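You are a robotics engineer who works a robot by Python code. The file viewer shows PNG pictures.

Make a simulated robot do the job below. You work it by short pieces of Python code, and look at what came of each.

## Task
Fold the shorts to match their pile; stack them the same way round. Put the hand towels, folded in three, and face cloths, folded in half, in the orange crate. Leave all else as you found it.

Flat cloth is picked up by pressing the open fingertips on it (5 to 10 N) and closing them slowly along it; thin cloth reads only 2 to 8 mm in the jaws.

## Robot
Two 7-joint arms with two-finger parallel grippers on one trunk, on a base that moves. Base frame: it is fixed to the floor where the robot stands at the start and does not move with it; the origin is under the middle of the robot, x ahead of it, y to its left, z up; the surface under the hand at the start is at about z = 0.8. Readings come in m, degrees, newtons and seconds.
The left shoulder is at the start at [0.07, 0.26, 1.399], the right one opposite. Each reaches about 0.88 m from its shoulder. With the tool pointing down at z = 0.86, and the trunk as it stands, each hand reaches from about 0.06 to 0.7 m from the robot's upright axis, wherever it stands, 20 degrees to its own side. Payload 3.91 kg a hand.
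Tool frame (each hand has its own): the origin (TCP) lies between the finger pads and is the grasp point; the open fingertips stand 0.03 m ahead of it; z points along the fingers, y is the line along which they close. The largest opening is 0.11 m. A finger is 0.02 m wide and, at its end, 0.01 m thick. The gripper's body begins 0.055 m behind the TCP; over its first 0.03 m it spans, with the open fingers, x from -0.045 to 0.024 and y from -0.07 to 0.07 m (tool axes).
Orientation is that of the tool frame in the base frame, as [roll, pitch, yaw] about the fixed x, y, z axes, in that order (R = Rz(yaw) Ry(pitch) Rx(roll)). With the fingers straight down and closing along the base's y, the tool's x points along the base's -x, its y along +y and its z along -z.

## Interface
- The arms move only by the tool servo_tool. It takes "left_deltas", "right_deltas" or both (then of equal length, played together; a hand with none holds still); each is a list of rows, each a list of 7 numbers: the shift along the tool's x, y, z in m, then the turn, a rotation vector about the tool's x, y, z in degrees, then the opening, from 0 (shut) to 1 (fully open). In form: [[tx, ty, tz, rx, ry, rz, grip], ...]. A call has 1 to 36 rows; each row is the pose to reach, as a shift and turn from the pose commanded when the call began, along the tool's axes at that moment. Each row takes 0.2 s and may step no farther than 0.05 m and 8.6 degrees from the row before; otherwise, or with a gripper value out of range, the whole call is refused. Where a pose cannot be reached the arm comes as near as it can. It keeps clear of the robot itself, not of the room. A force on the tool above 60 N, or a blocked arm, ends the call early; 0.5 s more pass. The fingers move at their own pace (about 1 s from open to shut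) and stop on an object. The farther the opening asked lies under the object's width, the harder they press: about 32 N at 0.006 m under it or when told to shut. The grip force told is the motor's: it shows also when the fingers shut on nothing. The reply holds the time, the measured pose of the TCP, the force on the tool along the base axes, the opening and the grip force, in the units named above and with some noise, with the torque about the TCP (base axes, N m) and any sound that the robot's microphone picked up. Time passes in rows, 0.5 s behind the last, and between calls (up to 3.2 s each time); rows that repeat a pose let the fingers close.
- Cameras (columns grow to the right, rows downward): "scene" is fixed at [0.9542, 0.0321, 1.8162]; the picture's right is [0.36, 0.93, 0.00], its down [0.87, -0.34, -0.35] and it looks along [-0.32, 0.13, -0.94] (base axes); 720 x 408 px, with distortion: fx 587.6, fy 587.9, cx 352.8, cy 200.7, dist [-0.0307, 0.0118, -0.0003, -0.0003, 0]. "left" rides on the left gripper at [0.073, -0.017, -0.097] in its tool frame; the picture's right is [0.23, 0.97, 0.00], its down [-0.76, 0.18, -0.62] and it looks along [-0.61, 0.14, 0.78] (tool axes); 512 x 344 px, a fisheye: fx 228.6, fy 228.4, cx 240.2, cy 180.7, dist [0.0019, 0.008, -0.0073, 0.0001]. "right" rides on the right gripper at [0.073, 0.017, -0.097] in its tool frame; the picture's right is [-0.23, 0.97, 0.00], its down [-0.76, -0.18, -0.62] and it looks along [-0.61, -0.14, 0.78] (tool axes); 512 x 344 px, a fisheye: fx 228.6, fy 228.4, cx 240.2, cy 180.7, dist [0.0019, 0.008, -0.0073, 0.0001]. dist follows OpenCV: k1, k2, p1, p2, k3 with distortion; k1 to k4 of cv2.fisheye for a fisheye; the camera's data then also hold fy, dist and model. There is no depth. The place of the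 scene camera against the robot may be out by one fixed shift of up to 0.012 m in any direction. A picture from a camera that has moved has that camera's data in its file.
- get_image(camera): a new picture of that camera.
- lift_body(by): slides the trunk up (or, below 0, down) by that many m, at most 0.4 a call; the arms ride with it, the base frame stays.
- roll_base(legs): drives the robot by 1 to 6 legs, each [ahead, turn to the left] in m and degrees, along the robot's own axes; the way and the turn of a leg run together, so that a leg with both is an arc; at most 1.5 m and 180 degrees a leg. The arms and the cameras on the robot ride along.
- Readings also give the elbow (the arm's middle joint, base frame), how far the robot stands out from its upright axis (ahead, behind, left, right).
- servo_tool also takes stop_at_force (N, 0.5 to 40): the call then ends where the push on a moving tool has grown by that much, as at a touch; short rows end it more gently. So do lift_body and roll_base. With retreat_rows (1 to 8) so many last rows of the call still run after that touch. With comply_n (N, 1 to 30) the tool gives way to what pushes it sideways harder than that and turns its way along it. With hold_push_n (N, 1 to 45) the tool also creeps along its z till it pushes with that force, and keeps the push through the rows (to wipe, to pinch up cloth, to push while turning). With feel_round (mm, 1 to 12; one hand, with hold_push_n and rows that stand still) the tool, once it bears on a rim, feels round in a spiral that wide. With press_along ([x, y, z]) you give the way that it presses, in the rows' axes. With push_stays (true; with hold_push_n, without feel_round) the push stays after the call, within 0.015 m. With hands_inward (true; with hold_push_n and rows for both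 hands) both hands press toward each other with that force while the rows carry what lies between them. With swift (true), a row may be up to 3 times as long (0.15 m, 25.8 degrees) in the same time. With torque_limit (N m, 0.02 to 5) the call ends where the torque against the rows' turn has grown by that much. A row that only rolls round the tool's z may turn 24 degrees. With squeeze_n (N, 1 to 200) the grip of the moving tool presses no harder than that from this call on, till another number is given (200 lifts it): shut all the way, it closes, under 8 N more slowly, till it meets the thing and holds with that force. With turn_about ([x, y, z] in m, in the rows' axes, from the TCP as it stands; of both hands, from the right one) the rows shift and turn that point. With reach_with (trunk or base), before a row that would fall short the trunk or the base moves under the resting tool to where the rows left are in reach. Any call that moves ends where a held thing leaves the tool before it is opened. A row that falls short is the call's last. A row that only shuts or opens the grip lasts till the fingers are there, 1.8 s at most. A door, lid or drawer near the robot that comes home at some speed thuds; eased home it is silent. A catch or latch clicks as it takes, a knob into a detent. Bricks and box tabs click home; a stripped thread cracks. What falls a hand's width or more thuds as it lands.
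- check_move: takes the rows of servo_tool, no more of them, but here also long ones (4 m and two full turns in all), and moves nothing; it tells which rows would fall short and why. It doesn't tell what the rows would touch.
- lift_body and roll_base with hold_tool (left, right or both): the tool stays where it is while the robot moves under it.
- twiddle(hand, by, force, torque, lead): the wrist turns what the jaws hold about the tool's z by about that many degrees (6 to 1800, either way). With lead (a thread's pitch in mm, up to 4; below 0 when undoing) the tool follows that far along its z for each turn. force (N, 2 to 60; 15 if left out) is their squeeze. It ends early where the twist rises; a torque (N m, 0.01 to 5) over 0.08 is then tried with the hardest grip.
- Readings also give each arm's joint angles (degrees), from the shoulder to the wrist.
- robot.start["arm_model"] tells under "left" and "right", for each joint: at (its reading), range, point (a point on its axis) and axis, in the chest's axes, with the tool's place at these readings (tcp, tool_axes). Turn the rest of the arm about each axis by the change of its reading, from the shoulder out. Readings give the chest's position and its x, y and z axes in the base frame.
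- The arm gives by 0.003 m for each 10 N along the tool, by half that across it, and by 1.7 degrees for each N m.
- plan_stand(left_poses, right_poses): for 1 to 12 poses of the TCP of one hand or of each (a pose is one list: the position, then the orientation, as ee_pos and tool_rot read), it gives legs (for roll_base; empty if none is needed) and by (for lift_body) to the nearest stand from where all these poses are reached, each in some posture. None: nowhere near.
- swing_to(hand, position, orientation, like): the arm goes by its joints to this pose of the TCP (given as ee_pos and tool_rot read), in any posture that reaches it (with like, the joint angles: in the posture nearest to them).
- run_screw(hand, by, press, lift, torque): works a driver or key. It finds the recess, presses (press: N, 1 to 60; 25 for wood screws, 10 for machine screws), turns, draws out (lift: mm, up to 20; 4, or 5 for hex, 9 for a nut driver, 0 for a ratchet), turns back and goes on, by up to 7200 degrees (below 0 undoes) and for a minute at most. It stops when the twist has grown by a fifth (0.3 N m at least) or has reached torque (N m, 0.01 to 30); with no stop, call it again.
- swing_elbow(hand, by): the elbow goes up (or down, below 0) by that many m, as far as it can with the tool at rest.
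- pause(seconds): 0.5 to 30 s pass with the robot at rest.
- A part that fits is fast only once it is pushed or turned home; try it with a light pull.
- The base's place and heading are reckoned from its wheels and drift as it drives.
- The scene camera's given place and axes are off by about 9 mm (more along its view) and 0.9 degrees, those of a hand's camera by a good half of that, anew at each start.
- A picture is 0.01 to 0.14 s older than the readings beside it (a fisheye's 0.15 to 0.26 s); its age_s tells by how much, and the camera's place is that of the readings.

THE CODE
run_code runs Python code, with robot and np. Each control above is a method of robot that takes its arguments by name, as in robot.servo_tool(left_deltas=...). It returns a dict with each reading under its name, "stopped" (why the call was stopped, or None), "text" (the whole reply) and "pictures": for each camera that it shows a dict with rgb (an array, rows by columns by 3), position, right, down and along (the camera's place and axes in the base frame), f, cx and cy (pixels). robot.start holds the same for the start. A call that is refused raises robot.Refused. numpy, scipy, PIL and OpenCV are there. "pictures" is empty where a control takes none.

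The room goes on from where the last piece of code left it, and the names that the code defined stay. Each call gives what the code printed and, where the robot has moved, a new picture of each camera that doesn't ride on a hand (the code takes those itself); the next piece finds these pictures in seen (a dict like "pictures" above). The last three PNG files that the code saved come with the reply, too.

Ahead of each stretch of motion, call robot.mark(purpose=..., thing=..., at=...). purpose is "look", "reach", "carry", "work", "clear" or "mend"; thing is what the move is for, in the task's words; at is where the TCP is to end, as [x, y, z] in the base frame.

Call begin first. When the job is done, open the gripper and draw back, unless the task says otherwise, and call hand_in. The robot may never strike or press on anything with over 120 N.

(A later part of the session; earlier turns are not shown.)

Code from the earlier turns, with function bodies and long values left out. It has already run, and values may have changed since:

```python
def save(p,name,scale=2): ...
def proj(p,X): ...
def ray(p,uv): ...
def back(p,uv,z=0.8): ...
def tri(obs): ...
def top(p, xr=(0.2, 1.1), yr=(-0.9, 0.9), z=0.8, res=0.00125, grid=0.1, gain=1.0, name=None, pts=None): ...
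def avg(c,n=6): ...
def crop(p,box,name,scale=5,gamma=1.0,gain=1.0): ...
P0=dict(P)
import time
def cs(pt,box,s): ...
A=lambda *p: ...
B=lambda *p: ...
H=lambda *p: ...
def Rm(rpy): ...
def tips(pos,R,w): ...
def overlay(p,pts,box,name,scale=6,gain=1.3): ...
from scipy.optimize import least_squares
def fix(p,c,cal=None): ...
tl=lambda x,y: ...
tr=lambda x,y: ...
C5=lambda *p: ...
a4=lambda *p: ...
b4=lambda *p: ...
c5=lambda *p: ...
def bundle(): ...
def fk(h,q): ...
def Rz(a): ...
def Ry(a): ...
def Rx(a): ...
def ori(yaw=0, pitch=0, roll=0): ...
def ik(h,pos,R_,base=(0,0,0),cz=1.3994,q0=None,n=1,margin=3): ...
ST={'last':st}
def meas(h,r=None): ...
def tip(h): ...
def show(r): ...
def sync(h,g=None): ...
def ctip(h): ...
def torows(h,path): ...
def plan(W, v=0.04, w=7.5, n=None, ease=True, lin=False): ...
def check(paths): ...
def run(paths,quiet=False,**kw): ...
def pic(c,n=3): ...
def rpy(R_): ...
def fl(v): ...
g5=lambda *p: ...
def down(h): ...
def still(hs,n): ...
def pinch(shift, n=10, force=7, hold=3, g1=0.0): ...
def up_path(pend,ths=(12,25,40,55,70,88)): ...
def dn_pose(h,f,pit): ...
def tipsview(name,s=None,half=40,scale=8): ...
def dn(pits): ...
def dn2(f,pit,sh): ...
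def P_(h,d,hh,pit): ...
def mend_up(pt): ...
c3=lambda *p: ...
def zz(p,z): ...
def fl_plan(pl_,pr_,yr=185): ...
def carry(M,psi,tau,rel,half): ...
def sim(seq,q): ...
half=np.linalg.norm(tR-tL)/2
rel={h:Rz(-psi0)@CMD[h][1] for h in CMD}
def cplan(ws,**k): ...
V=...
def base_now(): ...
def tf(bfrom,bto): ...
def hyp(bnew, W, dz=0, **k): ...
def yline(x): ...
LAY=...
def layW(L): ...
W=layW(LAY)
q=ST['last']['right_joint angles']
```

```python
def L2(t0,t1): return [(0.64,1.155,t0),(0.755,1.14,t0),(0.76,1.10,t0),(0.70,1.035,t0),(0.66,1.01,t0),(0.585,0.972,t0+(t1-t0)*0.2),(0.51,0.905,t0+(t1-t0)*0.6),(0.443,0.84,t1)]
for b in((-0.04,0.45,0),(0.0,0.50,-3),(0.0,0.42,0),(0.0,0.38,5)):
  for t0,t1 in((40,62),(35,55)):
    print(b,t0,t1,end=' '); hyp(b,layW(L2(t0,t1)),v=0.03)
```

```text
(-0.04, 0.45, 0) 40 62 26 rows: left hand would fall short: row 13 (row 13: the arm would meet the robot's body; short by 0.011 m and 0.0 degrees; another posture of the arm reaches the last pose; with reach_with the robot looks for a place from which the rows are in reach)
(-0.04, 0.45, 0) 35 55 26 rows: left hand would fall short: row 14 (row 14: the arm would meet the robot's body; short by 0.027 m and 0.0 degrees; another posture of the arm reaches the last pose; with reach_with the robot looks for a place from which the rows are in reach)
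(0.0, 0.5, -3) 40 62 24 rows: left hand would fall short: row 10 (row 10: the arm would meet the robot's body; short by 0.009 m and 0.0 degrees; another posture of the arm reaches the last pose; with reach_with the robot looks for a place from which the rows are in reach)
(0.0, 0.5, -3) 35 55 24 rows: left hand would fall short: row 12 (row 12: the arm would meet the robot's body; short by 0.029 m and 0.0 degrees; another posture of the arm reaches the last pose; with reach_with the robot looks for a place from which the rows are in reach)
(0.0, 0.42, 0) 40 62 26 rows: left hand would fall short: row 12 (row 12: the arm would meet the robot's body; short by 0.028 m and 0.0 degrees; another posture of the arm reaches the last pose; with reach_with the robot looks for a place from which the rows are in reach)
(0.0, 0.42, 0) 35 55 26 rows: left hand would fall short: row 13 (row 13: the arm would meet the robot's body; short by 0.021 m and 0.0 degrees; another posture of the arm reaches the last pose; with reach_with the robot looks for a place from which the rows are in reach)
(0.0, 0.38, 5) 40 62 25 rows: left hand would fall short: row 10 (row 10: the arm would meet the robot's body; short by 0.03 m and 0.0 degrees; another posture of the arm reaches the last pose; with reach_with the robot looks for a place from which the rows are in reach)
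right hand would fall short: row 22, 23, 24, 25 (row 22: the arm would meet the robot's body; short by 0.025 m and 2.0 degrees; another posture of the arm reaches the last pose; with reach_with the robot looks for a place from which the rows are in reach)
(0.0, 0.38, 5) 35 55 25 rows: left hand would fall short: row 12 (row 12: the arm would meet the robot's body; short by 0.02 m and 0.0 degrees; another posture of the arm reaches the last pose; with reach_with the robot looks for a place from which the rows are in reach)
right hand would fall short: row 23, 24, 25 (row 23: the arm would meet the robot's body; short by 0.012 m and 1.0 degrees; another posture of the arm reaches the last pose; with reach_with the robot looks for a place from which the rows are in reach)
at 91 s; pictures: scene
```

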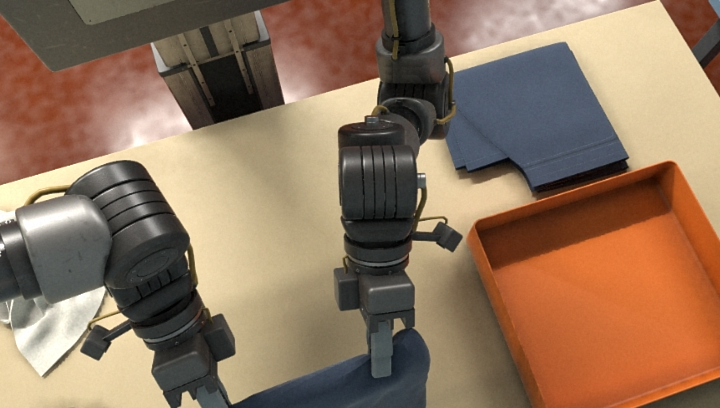

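```python
import io,contextlib
def quiet(f,*a,**k):
    with contextlib.redirect_stdout(io.StringIO()): return f(*a,**k)
def layW(L,ex=0):
    ps=[carry([x,yline(x),z],-93,ta,{'left':Ry(-ex)@rel['left'],'right':rel['right']},half) for x,z,ta in L]; return {h:[p[h] for p in ps] for h in('left','right')}
t=time.time()
for b in((-0.04,0.45,0),(0.0,0.50,-3),(0.03,0.46,-3),(0.06,0.46,-3)):
  for t0,t1 in((40,62),(30,55)):
    for ex in (0,-8,8):
        r=quiet(hyp,b,layW(L2(t0,t1),ex),v=0.03); print(b,t0,t1,ex,' | '.join(l[:110] for l in r['text'].split('\n')))
print(time.time()-t)
```

```text
(-0.04, 0.45, 0) 40 62 0 left hand would fall short: row 13 (row 13: the arm would meet the robot's body; short by 0.011 m and 0.0 degr
(-0.04, 0.45, 0) 40 62 -8 every row is in reach
(-0.04, 0.45, 0) 40 62 8 left hand would fall short: row 7, 8, 9, 10, 11, 12, 13, 14, 15, 16, 17, 18, 19, 20, 21, 22, 23, 24, 25, 26 (r
(-0.04, 0.45, 0) 30 55 0 left hand would fall short: row 16 (row 16: the arm would meet the robot's body; short by 0.027 m and 1.0 degr
(-0.04, 0.45, 0) 30 55 -8 every row is in reach
(-0.04, 0.45, 0) 30 55 8 left hand would fall short: row 14 (row 14: the arm would meet the robot's body; short by 0.019 m and 0.0 degr
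(0.0, 0.5, -3) 40 62 0 left hand would fall short: row 10 (row 10: the arm would meet the robot's body; short by 0.009 m and 0.0 degr
(0.0, 0.5, -3) 40 62 -8 every row is in reach
(0.0, 0.5, -3) 40 62 8 left hand would fall short: row 6, 7, 8, 9, 10, 11, 12, 13, 14, 15, 16, 17, 18, 19, 20, 21, 22, 23, 24 (row 6:
(0.0, 0.5, -3) 30 55 0 left hand would fall short: row 13 (row 13: the arm would meet the robot's body; short by 0.029 m and 0.0 degr
(0.0, 0.5, -3) 30 55 -8 every row is in reach
(0.0, 0.5, -3) 30 55 8 left hand would fall short: row 10 (row 10: the arm would meet the robot's body; short by 0.021 m and 0.0 degr
(0.03, 0.46, -3) 40 62 0 left hand would fall short: row 10 (row 10: the arm would meet the robot's body; short by 0.02 m and 0.0 degre | right hand would fall short: row 21, 22, 23, 24, 25 (row 21: joint 2, 3, 5 at its end (1 is at the shoulder); 
(0.03, 0.46, -3) 40 62 -8 right hand would fall short: row 21, 22, 23, 24, 25 (row 21: joint 2, 3, 5 at its end (1 is at the shoulder); 
(0.03, 0.46, -3) 40 62 8 left hand would fall short: row 9, 10, 11, 12, 13, 14, 15, 16, 17, 18, 19, 20, 21, 22, 23, 24, 25 (row 9: the  | right hand would fall short: row 21, 22, 23, 24, 25 (row 21: joint 2, 3, 5 at its end (1 is at the shoulder); 
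(0.03, 0.46, -3) 30 55 0 left hand would fall short: row 13, 16, 17, 18, 19, 20, 21, 22, 23, 24, 25 (row 13: the arm would meet the rob | right hand would fall short: row 23, 24, 25 (row 23: the arm would meet the robot's body; short by 0.021 m and
(0.03, 0.46, -3) 30 55 -8 right hand would fall short: row 23, 24, 25 (row 23: the arm would meet the robot's body; short by 0.021 m and
(0.03, 0.46, -3) 30 55 8 left hand would fall short: row 4, 5, 11, 15, 16, 17, 18, 19, 20, 21, 22, 23, 24, 25 (row 4: joint 6 at its en | right hand would fall short: row 23, 24, 25 (row 23: the arm would meet the robot's body; short by 0.021 m and
(0.06, 0.46, -3) 40 62 0 left hand would fall short: row 9, 10, 11, 12, 13, 14, 15, 16, 17, 18, 19, 20, 21, 22, 23, 24 (row 9: the arm  | right hand would fall short: row 19, 20, 21, 22, 23, 24 (row 19: joint 2, 3, 5 at its end (1 is at the shoulde
(0.06, 0.46, -3) 40 62 -8 right hand would fall short: row 19, 20, 21, 22, 23, 24 (row 19: joint 2, 3, 5 at its end (1 is at the shoulde
(0.06, 0.46, -3) 40 62 8 left hand would fall short: row 9, 10, 11, 12, 13, 14, 15, 16, 17, 18, 19, 20, 21, 22, 23, 24 (row 9: the arm  | right hand would fall short: row 19, 20, 21, 22, 23, 24 (row 19: joint 2, 3, 5 at its end (1 is at the shoulde
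(0.06, 0.46, -3) 30 55 0 left hand would fall short: row 4, 5, 12, 17, 18, 19, 20, 21, 22, 23, 24 (row 4: joint 6 at its end (1 is at t | right hand would fall short: row 21, 22, 23, 24 (row 21: joint 2, 3, 5 at its end (1 is at the shoulder); shor
(0.06, 0.46, -3) 30 55 -8 left hand would fall short: row 4, 5 (row 4: joint 6 at its end (1 is at the shoulder); short by 0.009 m and 5 | right hand would fall short: row 21, 22, 23, 24 (row 21: joint 2, 3, 5 at its end (1 is at the shoulder); shor
(0.06, 0.46, -3) 30 55 8 left hand would fall short: row 4, 5, 10, 16, 17, 18, 19, 20, 21, 22, 23, 24 (row 4: joint 6 at its end (1 is  | right hand would fall short: row 21, 22, 23, 24 (row 21: joint 2, 3, 5 at its end (1 is at the shoulder); shor
6.950588941574097
at 91 s; pictures: scene
```

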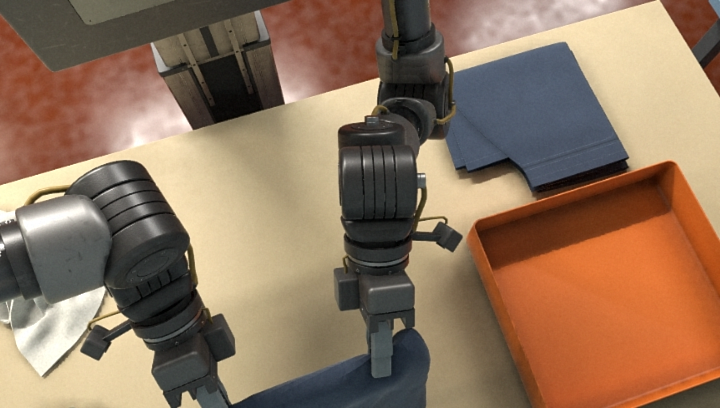

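```python
def sim_legs(b,legs):
    x,y,th=b; out=[]
    for d,a in legs:
        t=np.radians(th); ar=np.radians(a)
        if abs(ar)<1e-6: x+=d*np.cos(t); y+=d*np.sin(t)
        else: R_=d/ar; x+=R_*(np.sin(t+ar)-np.sin(t)); y+=-R_*(np.cos(t+ar)-np.cos(t))
        th+=a; out.append((round(x,3),round(y,3),round(th,1)))
    return out
def solve_legs(b,target,f,p0):
    s=least_squares(lambda p:np.concatenate([(np.array(simx(b,f(p)))-target)*[100,100,1],(p-np.array(p0))*1e-3]),p0); legs=[fl(l) for l in f(s.x)]; print(legs,sim_legs(b,legs)); return legs
def simx(b,legs):
    x,y,th=b
    for d,a in legs:
        t=np.radians(th); ar=np.radians(a); c=np.sinc(ar/2/np.pi)*d
        x+=c*np.cos(t+ar/2); y+=c*np.sin(t+ar/2); th+=a
    return x,y,th
legs=solve_legs(base_now(),[-0.05,0.46,-1],lambda p:[[p[0],-70],[p[1],0],[p[0],p[2]]],[-0.17,-0.3,70])
p=carry([0.915,-0.02,1.16],-91,45,{'left':Ry(8)@rel['left'],'right':rel['right']},half)
pa=plan({h:[p[h]] for h in p},v=0.02,w=4); r=check(pa)
if 'every row' in r['text']:
    run(pa,quiet=True)
    r=robot.roll_base(legs=legs); show(r); sync('left');sync('right')
    tipsview('a.png'); crop(pic('right'),(0,0,512,344),'right.png',3,0.9,2.0);crop(pic('left'),(0,0,512,344),'left.png',3,0.9,2.0)
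```

```text
[[-0.187, -70.0], [-0.2723, 0.0], [-0.187, 69.8]] [(np.float64(0.182), np.float64(0.1), np.float64(-70.8)), (np.float64(0.092), np.float64(0.357), np.float64(-70.8)), (np.float64(-0.05), np.float64(0.46), np.float64(-1.0))]
4 rows: every row is in reach
t=100.4 stopped: None base [-0.0436, 0.4601, 1.4] chest z 1.3988
  left tip [0.5437 0.547  1.1559] rot [135.6, 3.8, 85.9] F [-0.1, -0.9, -1.4] w 0.0081 gf 31.5 q [34.6, 6.2, -40.3, 118.2, 15.5, -103.1, -65.6] el [0.252, 0.746, 1.101]
  right tip [0.5454 0.3725 1.1564] rot [-134.9, 2.1, -87.3] F [-0.3, 0.4, -1.5] w 0.0079 gf 18.9 q [105.1, 11.8, -114.0, 117.5, -74.2, -40.6, 106.0] el [0.398, 0.158, 1.484]
at 102 s; pictures: scene, a.png, right.png, left.png
```

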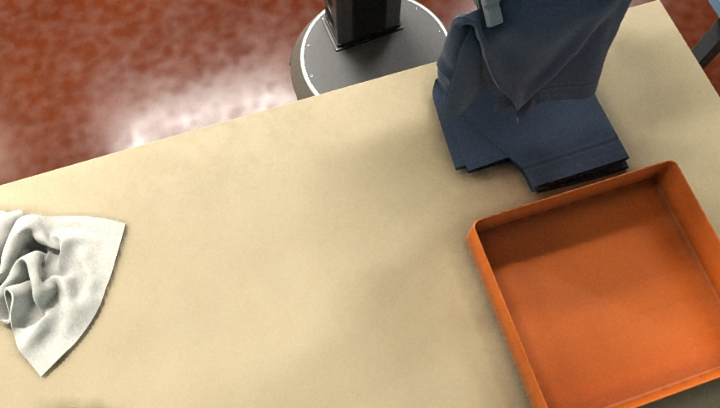

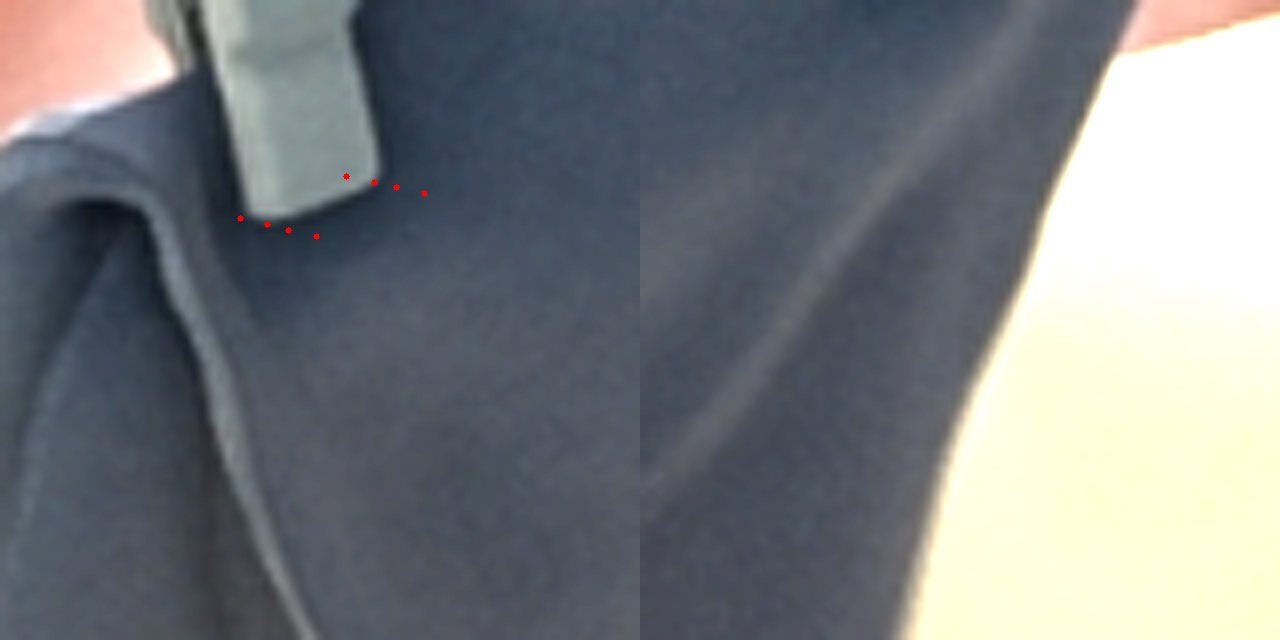

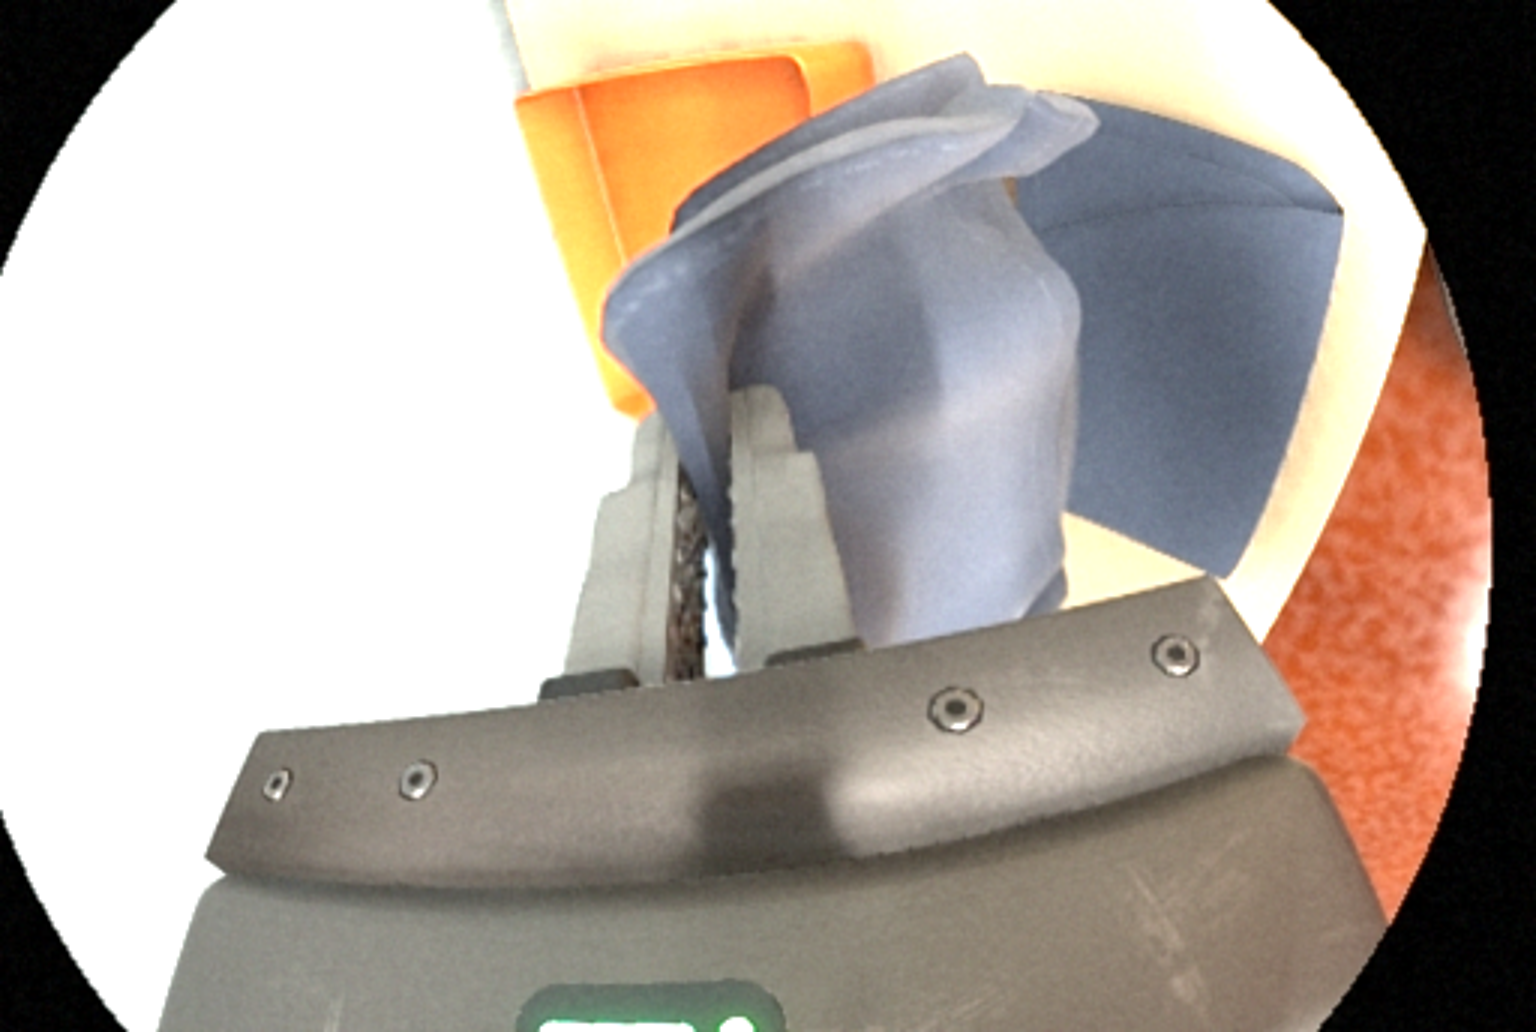

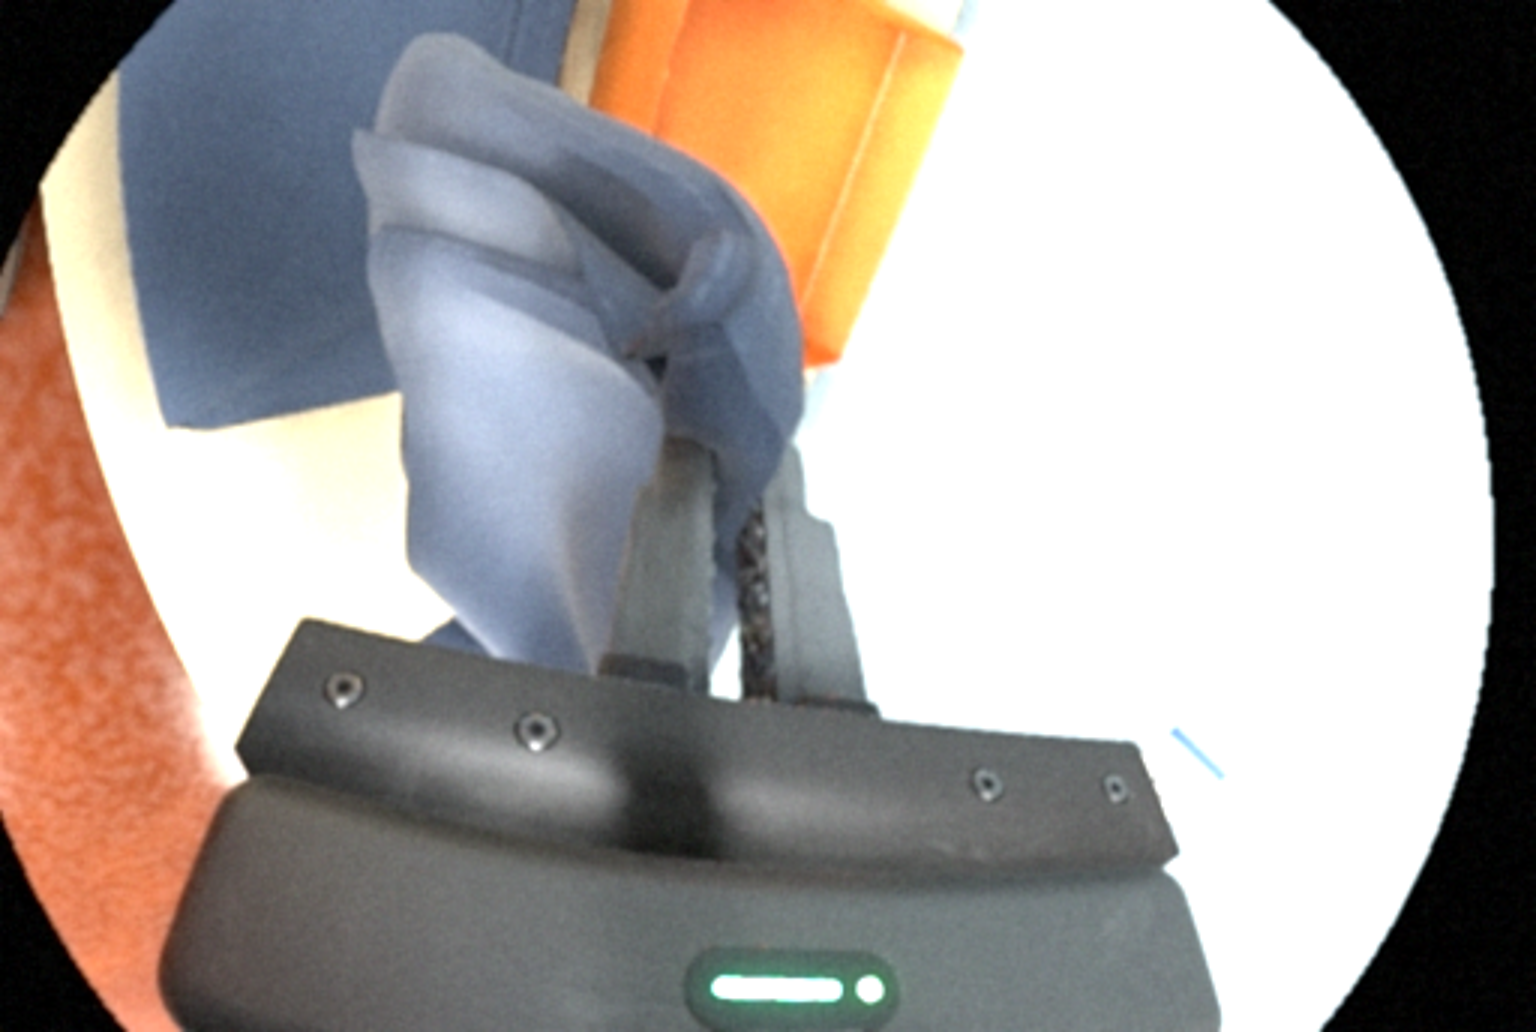

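```python
s=pic('scene',8); pr=pic('right',6); pl=pic('left',6)
crop(s,(410,0,670,200),'a.png',6,0.9,2.4)
S0=fix(P0['scene'],'scene')
print('scene fold corners',back(S0,[A(160,328),A(932,104)],0.818).round(3), 'waist',back(S0,[A(733,978),A(1312,797)],0.822).round(3))
print('right cam',back(pr,[c3(1343,211),c3(1226,577)],0.815).round(3))
print('left cam',back(pl,[c3(168,427)],0.815).round(3))
top(S0,z=0.82,name='t_scene.png',gain=2.2,xr=(0.35,0.8),yr=(0.25,0.75),res=0.0005,grid=0.05);
```

```text
scene fold corners [[0.413 0.384 0.818]
 [0.426 0.658 0.818]] waist [[0.684 0.455 0.822]
 [0.694 0.647 0.822]]
right cam [[0.422 0.391 0.815]
 [0.438 0.671 0.815]]
left cam [[0.419 0.387 0.815]]
at 103 s; pictures: a.png, t_scene.png
```

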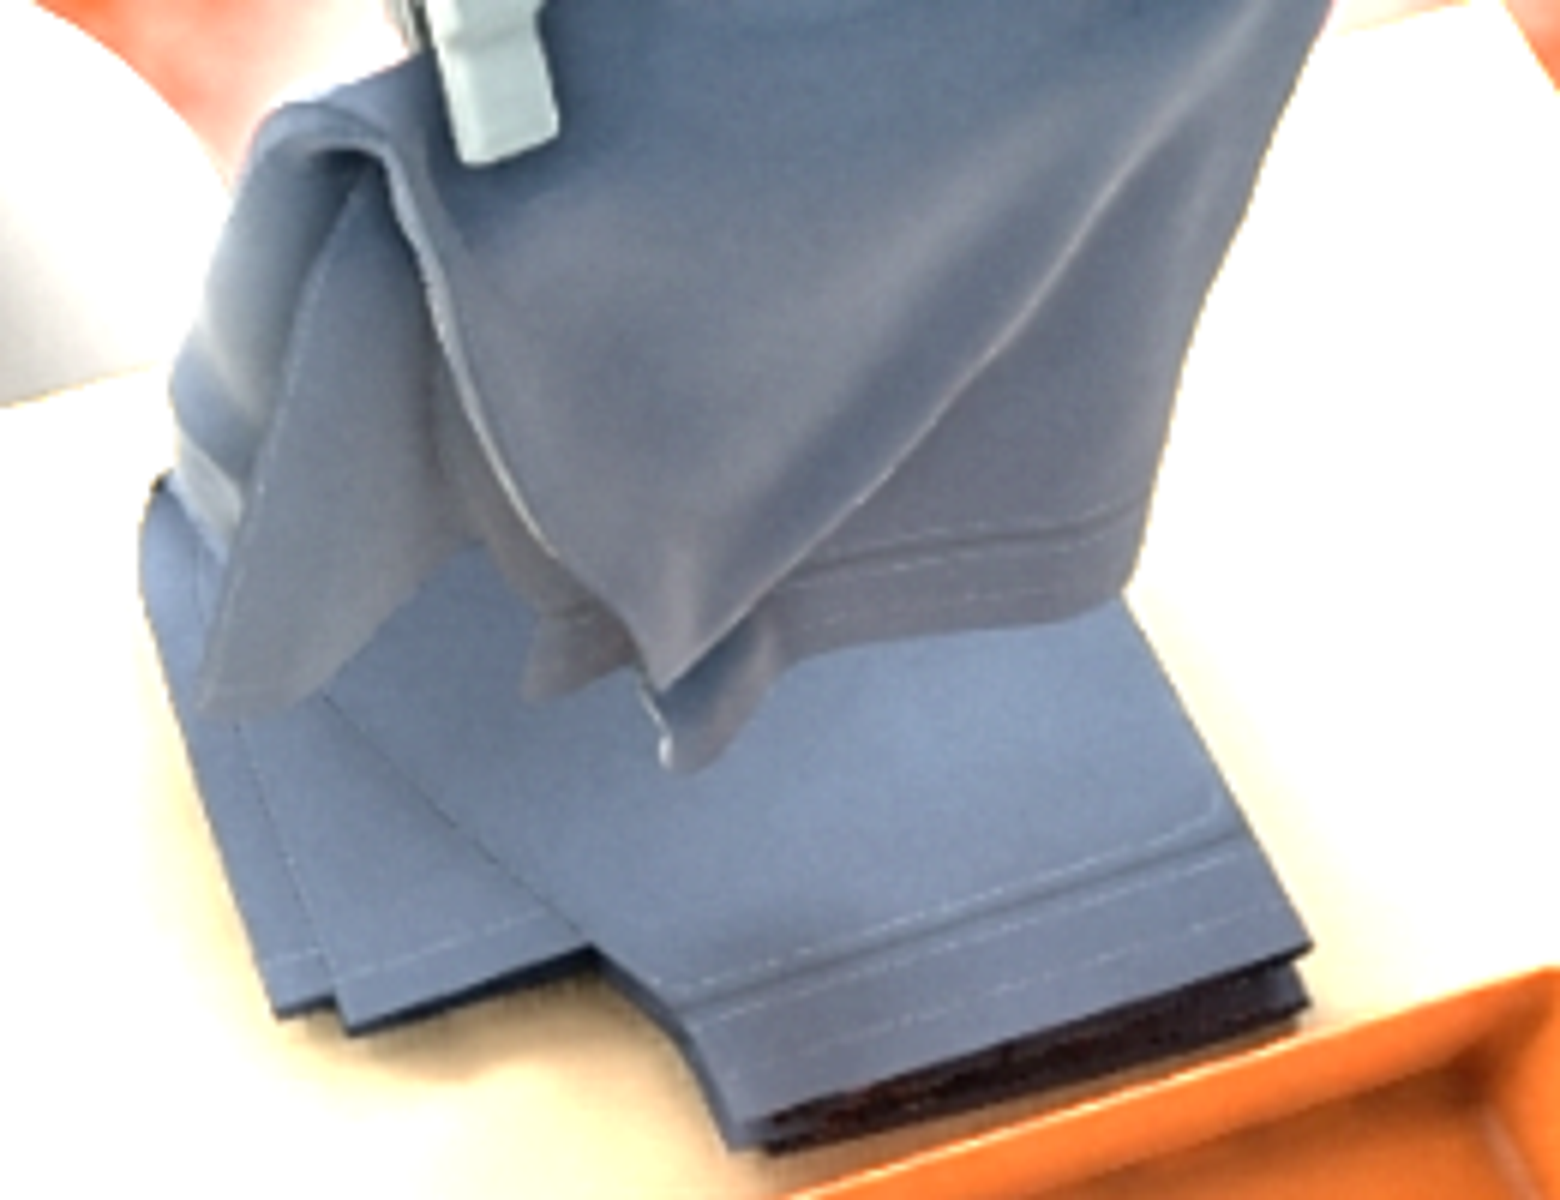

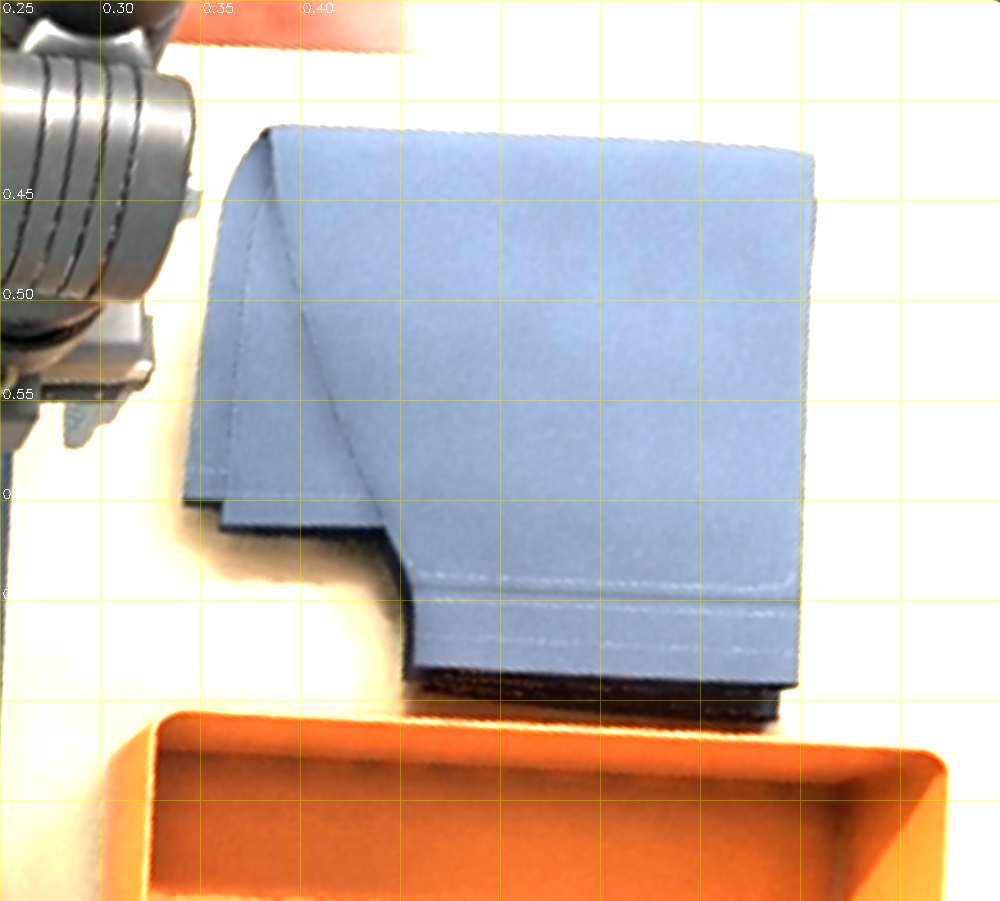

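```python
def yline(x): return 0.522-0.052*(x-0.43)
LL=[(0.66,1.155,42),(0.762,1.14,40),(0.767,1.10,40),(0.707,1.037,41),(0.667,1.012,43),(0.592,0.974,47),(0.517,0.907,55),(0.45,0.842,63)]
r=check(plan(layW(LL,-8),v=0.022))
if 'every row' in r['text']:
    run(plan(layW(LL[:6],-8),v=0.022))
    s=pic('scene',6);crop(s,(410,0,700,260),'a.png',5,0.9,2.4); crop(pic('right'),(0,0,512,344),'right.png',3,0.9,2.0);crop(pic('left'),(0,0,512,344),'left.png',3,0.9,2.0)
```

```text
34 rows: every row is in reach
t=108.5 stopped: None base [-0.0435, 0.4601, 1.4] chest z 1.3986
  left tip [0.5973 0.6022 0.9736] rot [133.4, 4.1, 81.7] F [0.3, -1.0, -0.4] w 0.0081 gf 31.3 q [14.3, -7.0, -8.4, 95.9, 1.3, -64.5, -91.4] el [0.142, 0.672, 1.043]
  right tip [0.5876 0.4266 0.9741] rot [-132.6, 2.0, -91.4] F [-0.1, 0.3, -1.4] w 0.0079 gf 19.4 q [81.6, 1.7, -121.7, 86.0, -52.4, -53.5, 85.7] el [0.403, 0.223, 1.327]
  > left joints allow a turn about the tool's z of: [230.0, 0.0]
  > right joints allow a turn about the tool's z of: [270.0, -280.0]
at 109 s; pictures: scene, a.png, right.png, left.png
```

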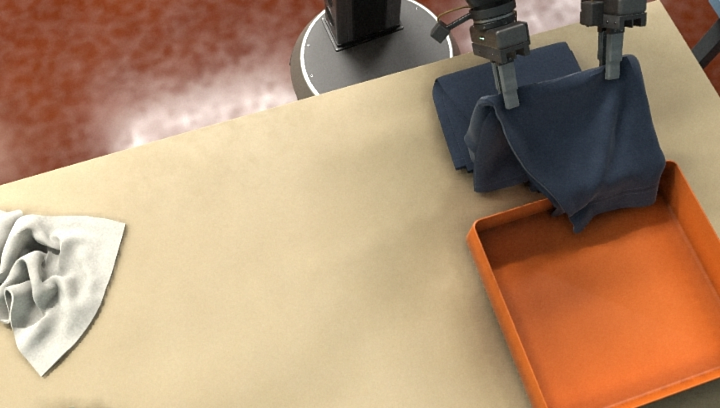

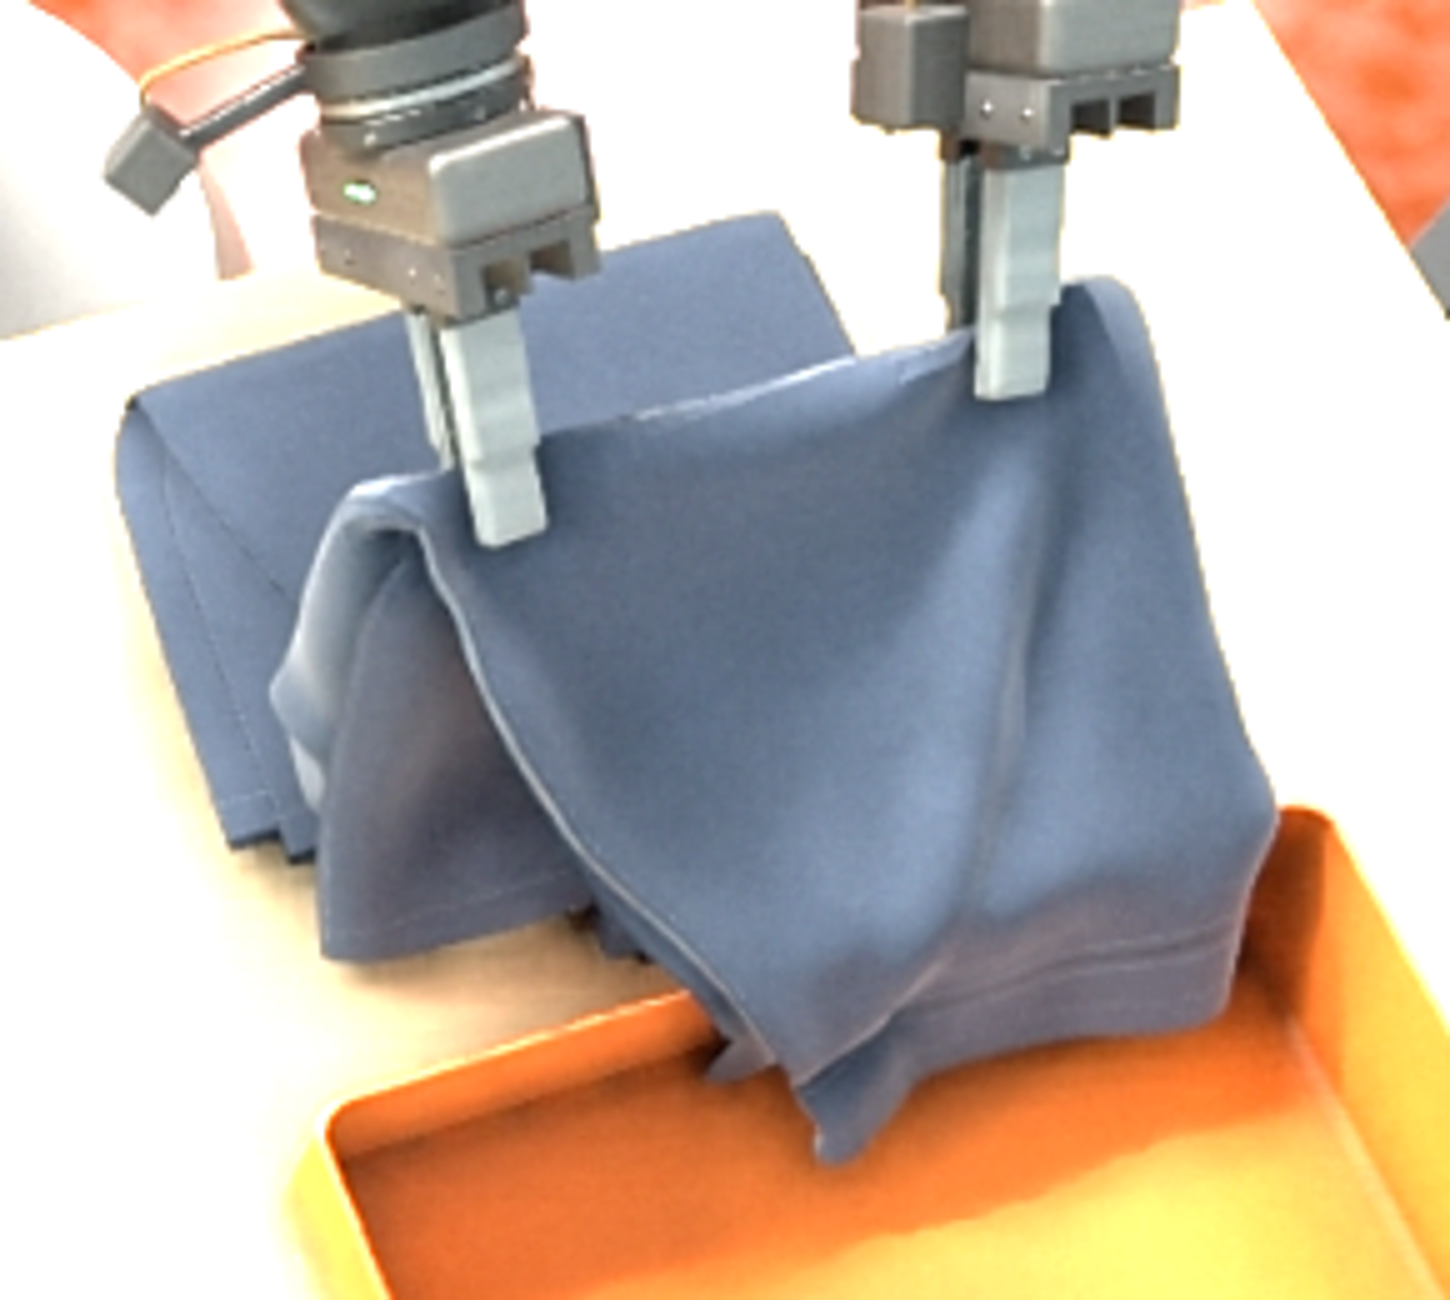

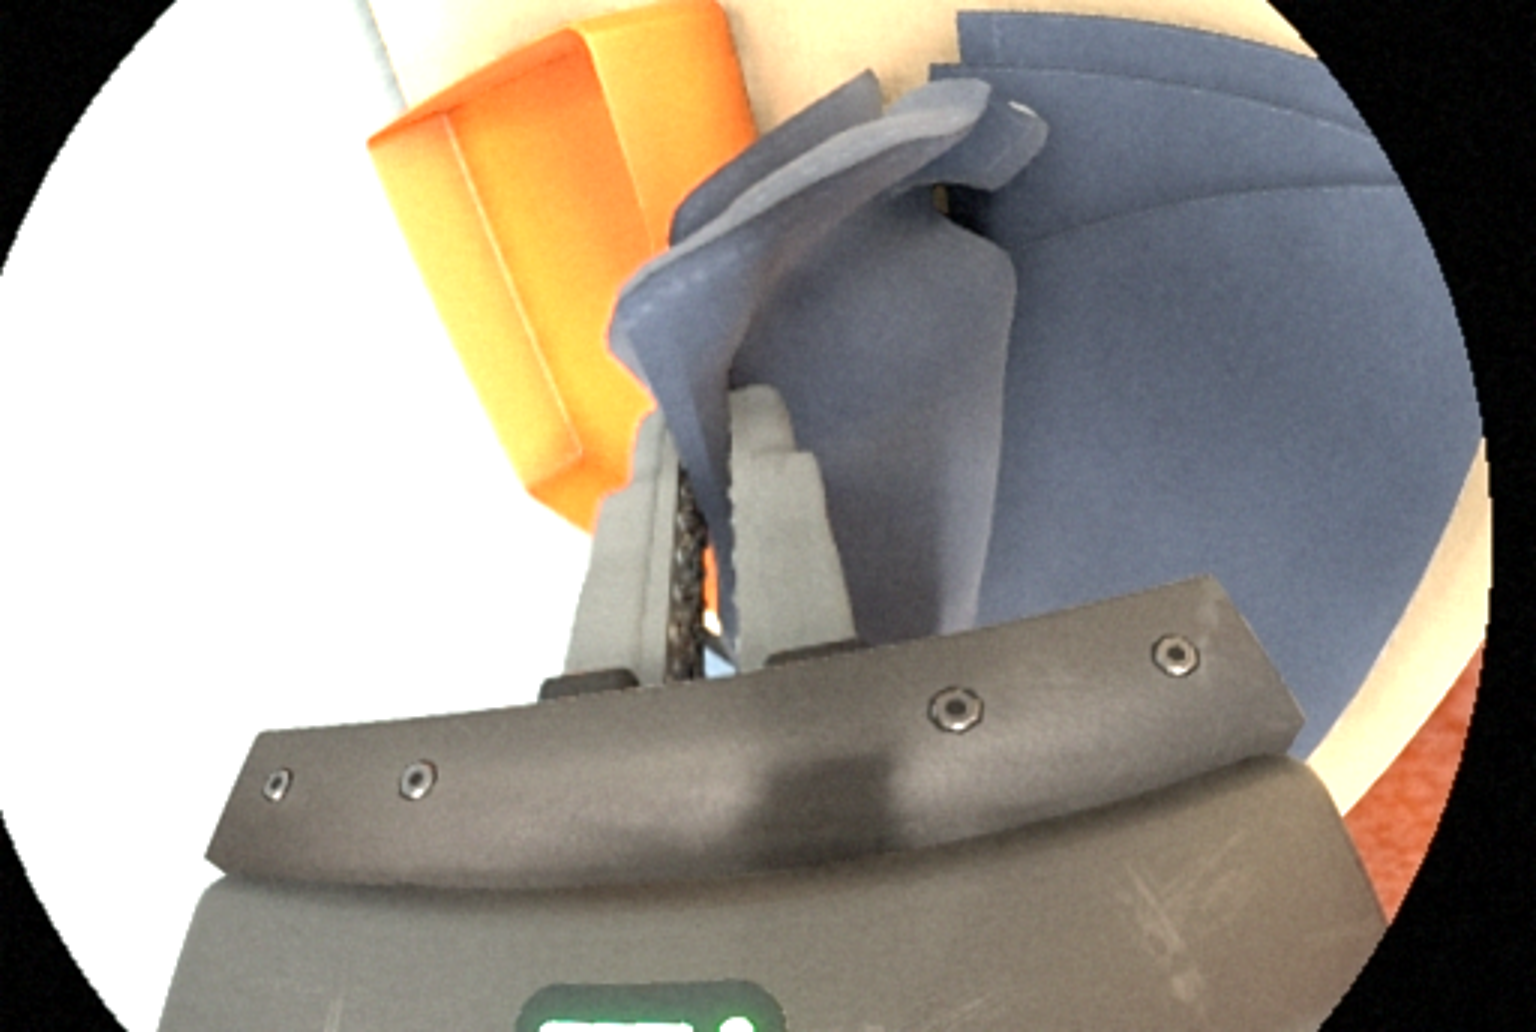

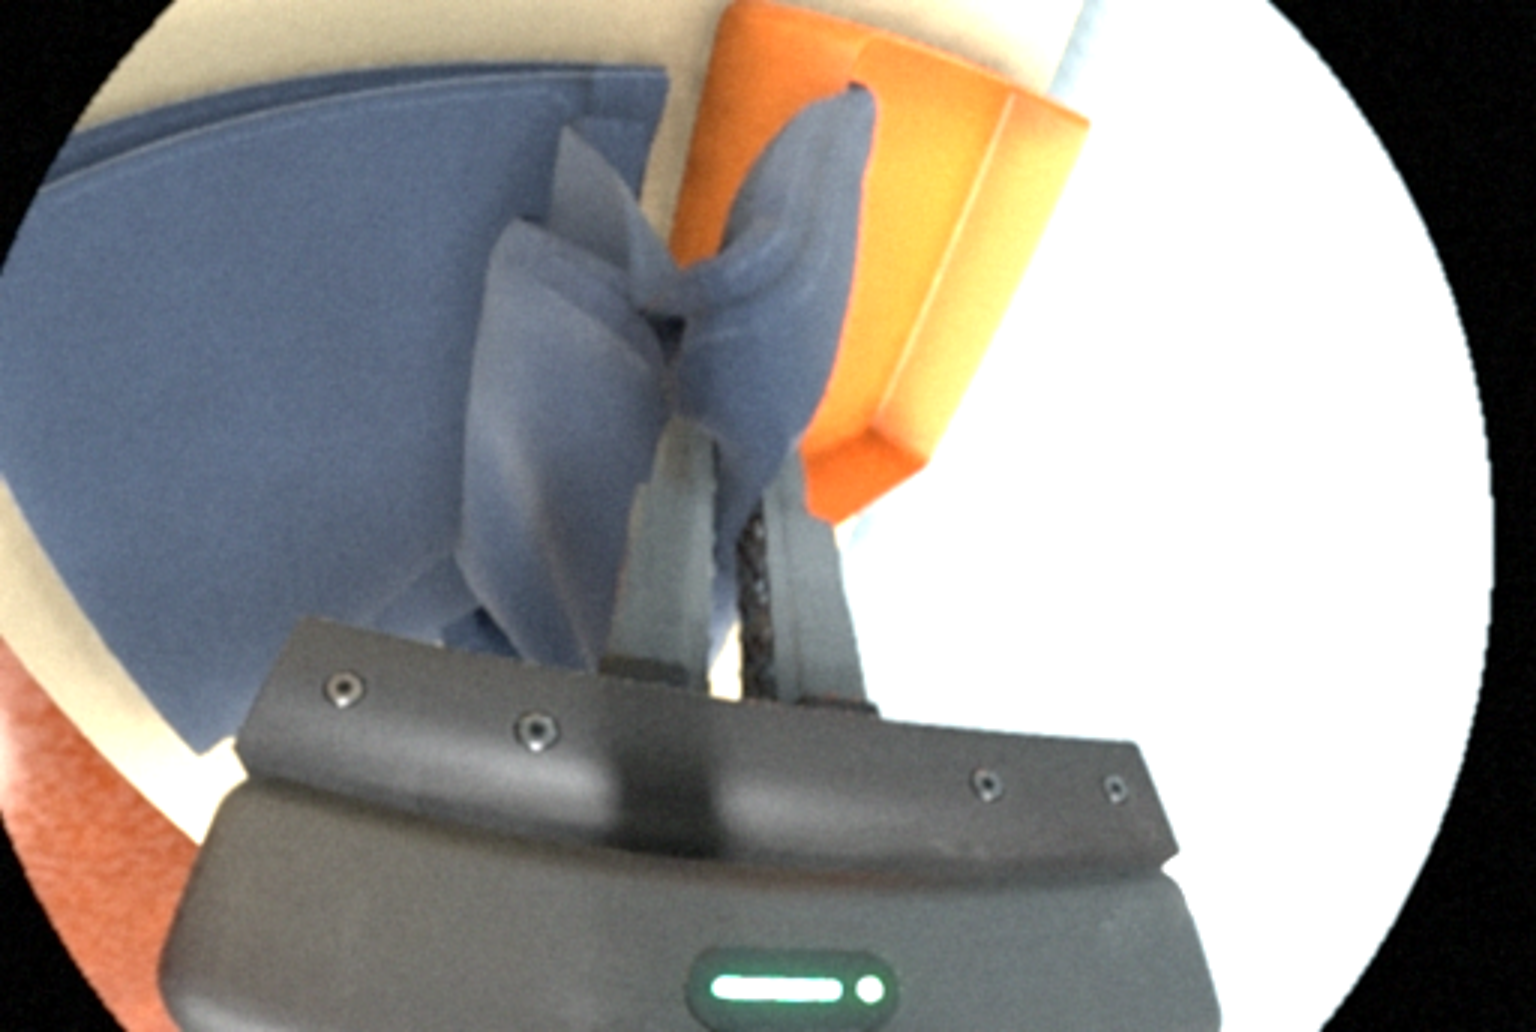

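```python
pa=plan(layW([(0.545,0.942,52),(0.495,0.89,58),(0.452,0.846,63)],-8),v=0.018); r=check(pa)
if 'every row' in r['text']:
    run(pa)
    s=pic('scene',6);top(s,z=0.83,name='t_scene.png',gain=2.2,xr=(0.35,0.8),yr=(0.25,0.75),res=0.0005,grid=0.05); crop(pic('right'),(0,0,512,344),'right.png',3,0.9,2.0);crop(pic('left'),(0,0,512,344),'left.png',3,0.9,2.0)
```

```text
13 rows: every row is in reach
t=112.4 stopped: None base [-0.0435, 0.4601, 1.4] chest z 1.3989
  left tip [0.4564 0.6096 0.8463] rot [117.1, 2.4, 80.7] F [0.8, -0.3, 0.2] w 0.0081 gf 30.5 q [-12.5, -2.0, -11.5, 93.3, 1.1, -18.5, -92.1] el [-0.033, 0.699, 1.023]
  right tip [0.4483 0.4336 0.8462] rot [-116.5, 1.4, -90.8] F [0.2, 0.0, -0.5] w 0.0078 gf 19.6 q [56.2, -7.1, -134.2, 78.5, -50.8, -89.3, 96.8] el [0.327, 0.275, 1.174]
  > left joints allow a turn about the tool's z of: [150.0, -30.0]
  > right joints allow a turn about the tool's z of: [140.0, -300.0]
at 112 s; pictures: scene, t_scene.png, right.png, left.png
```

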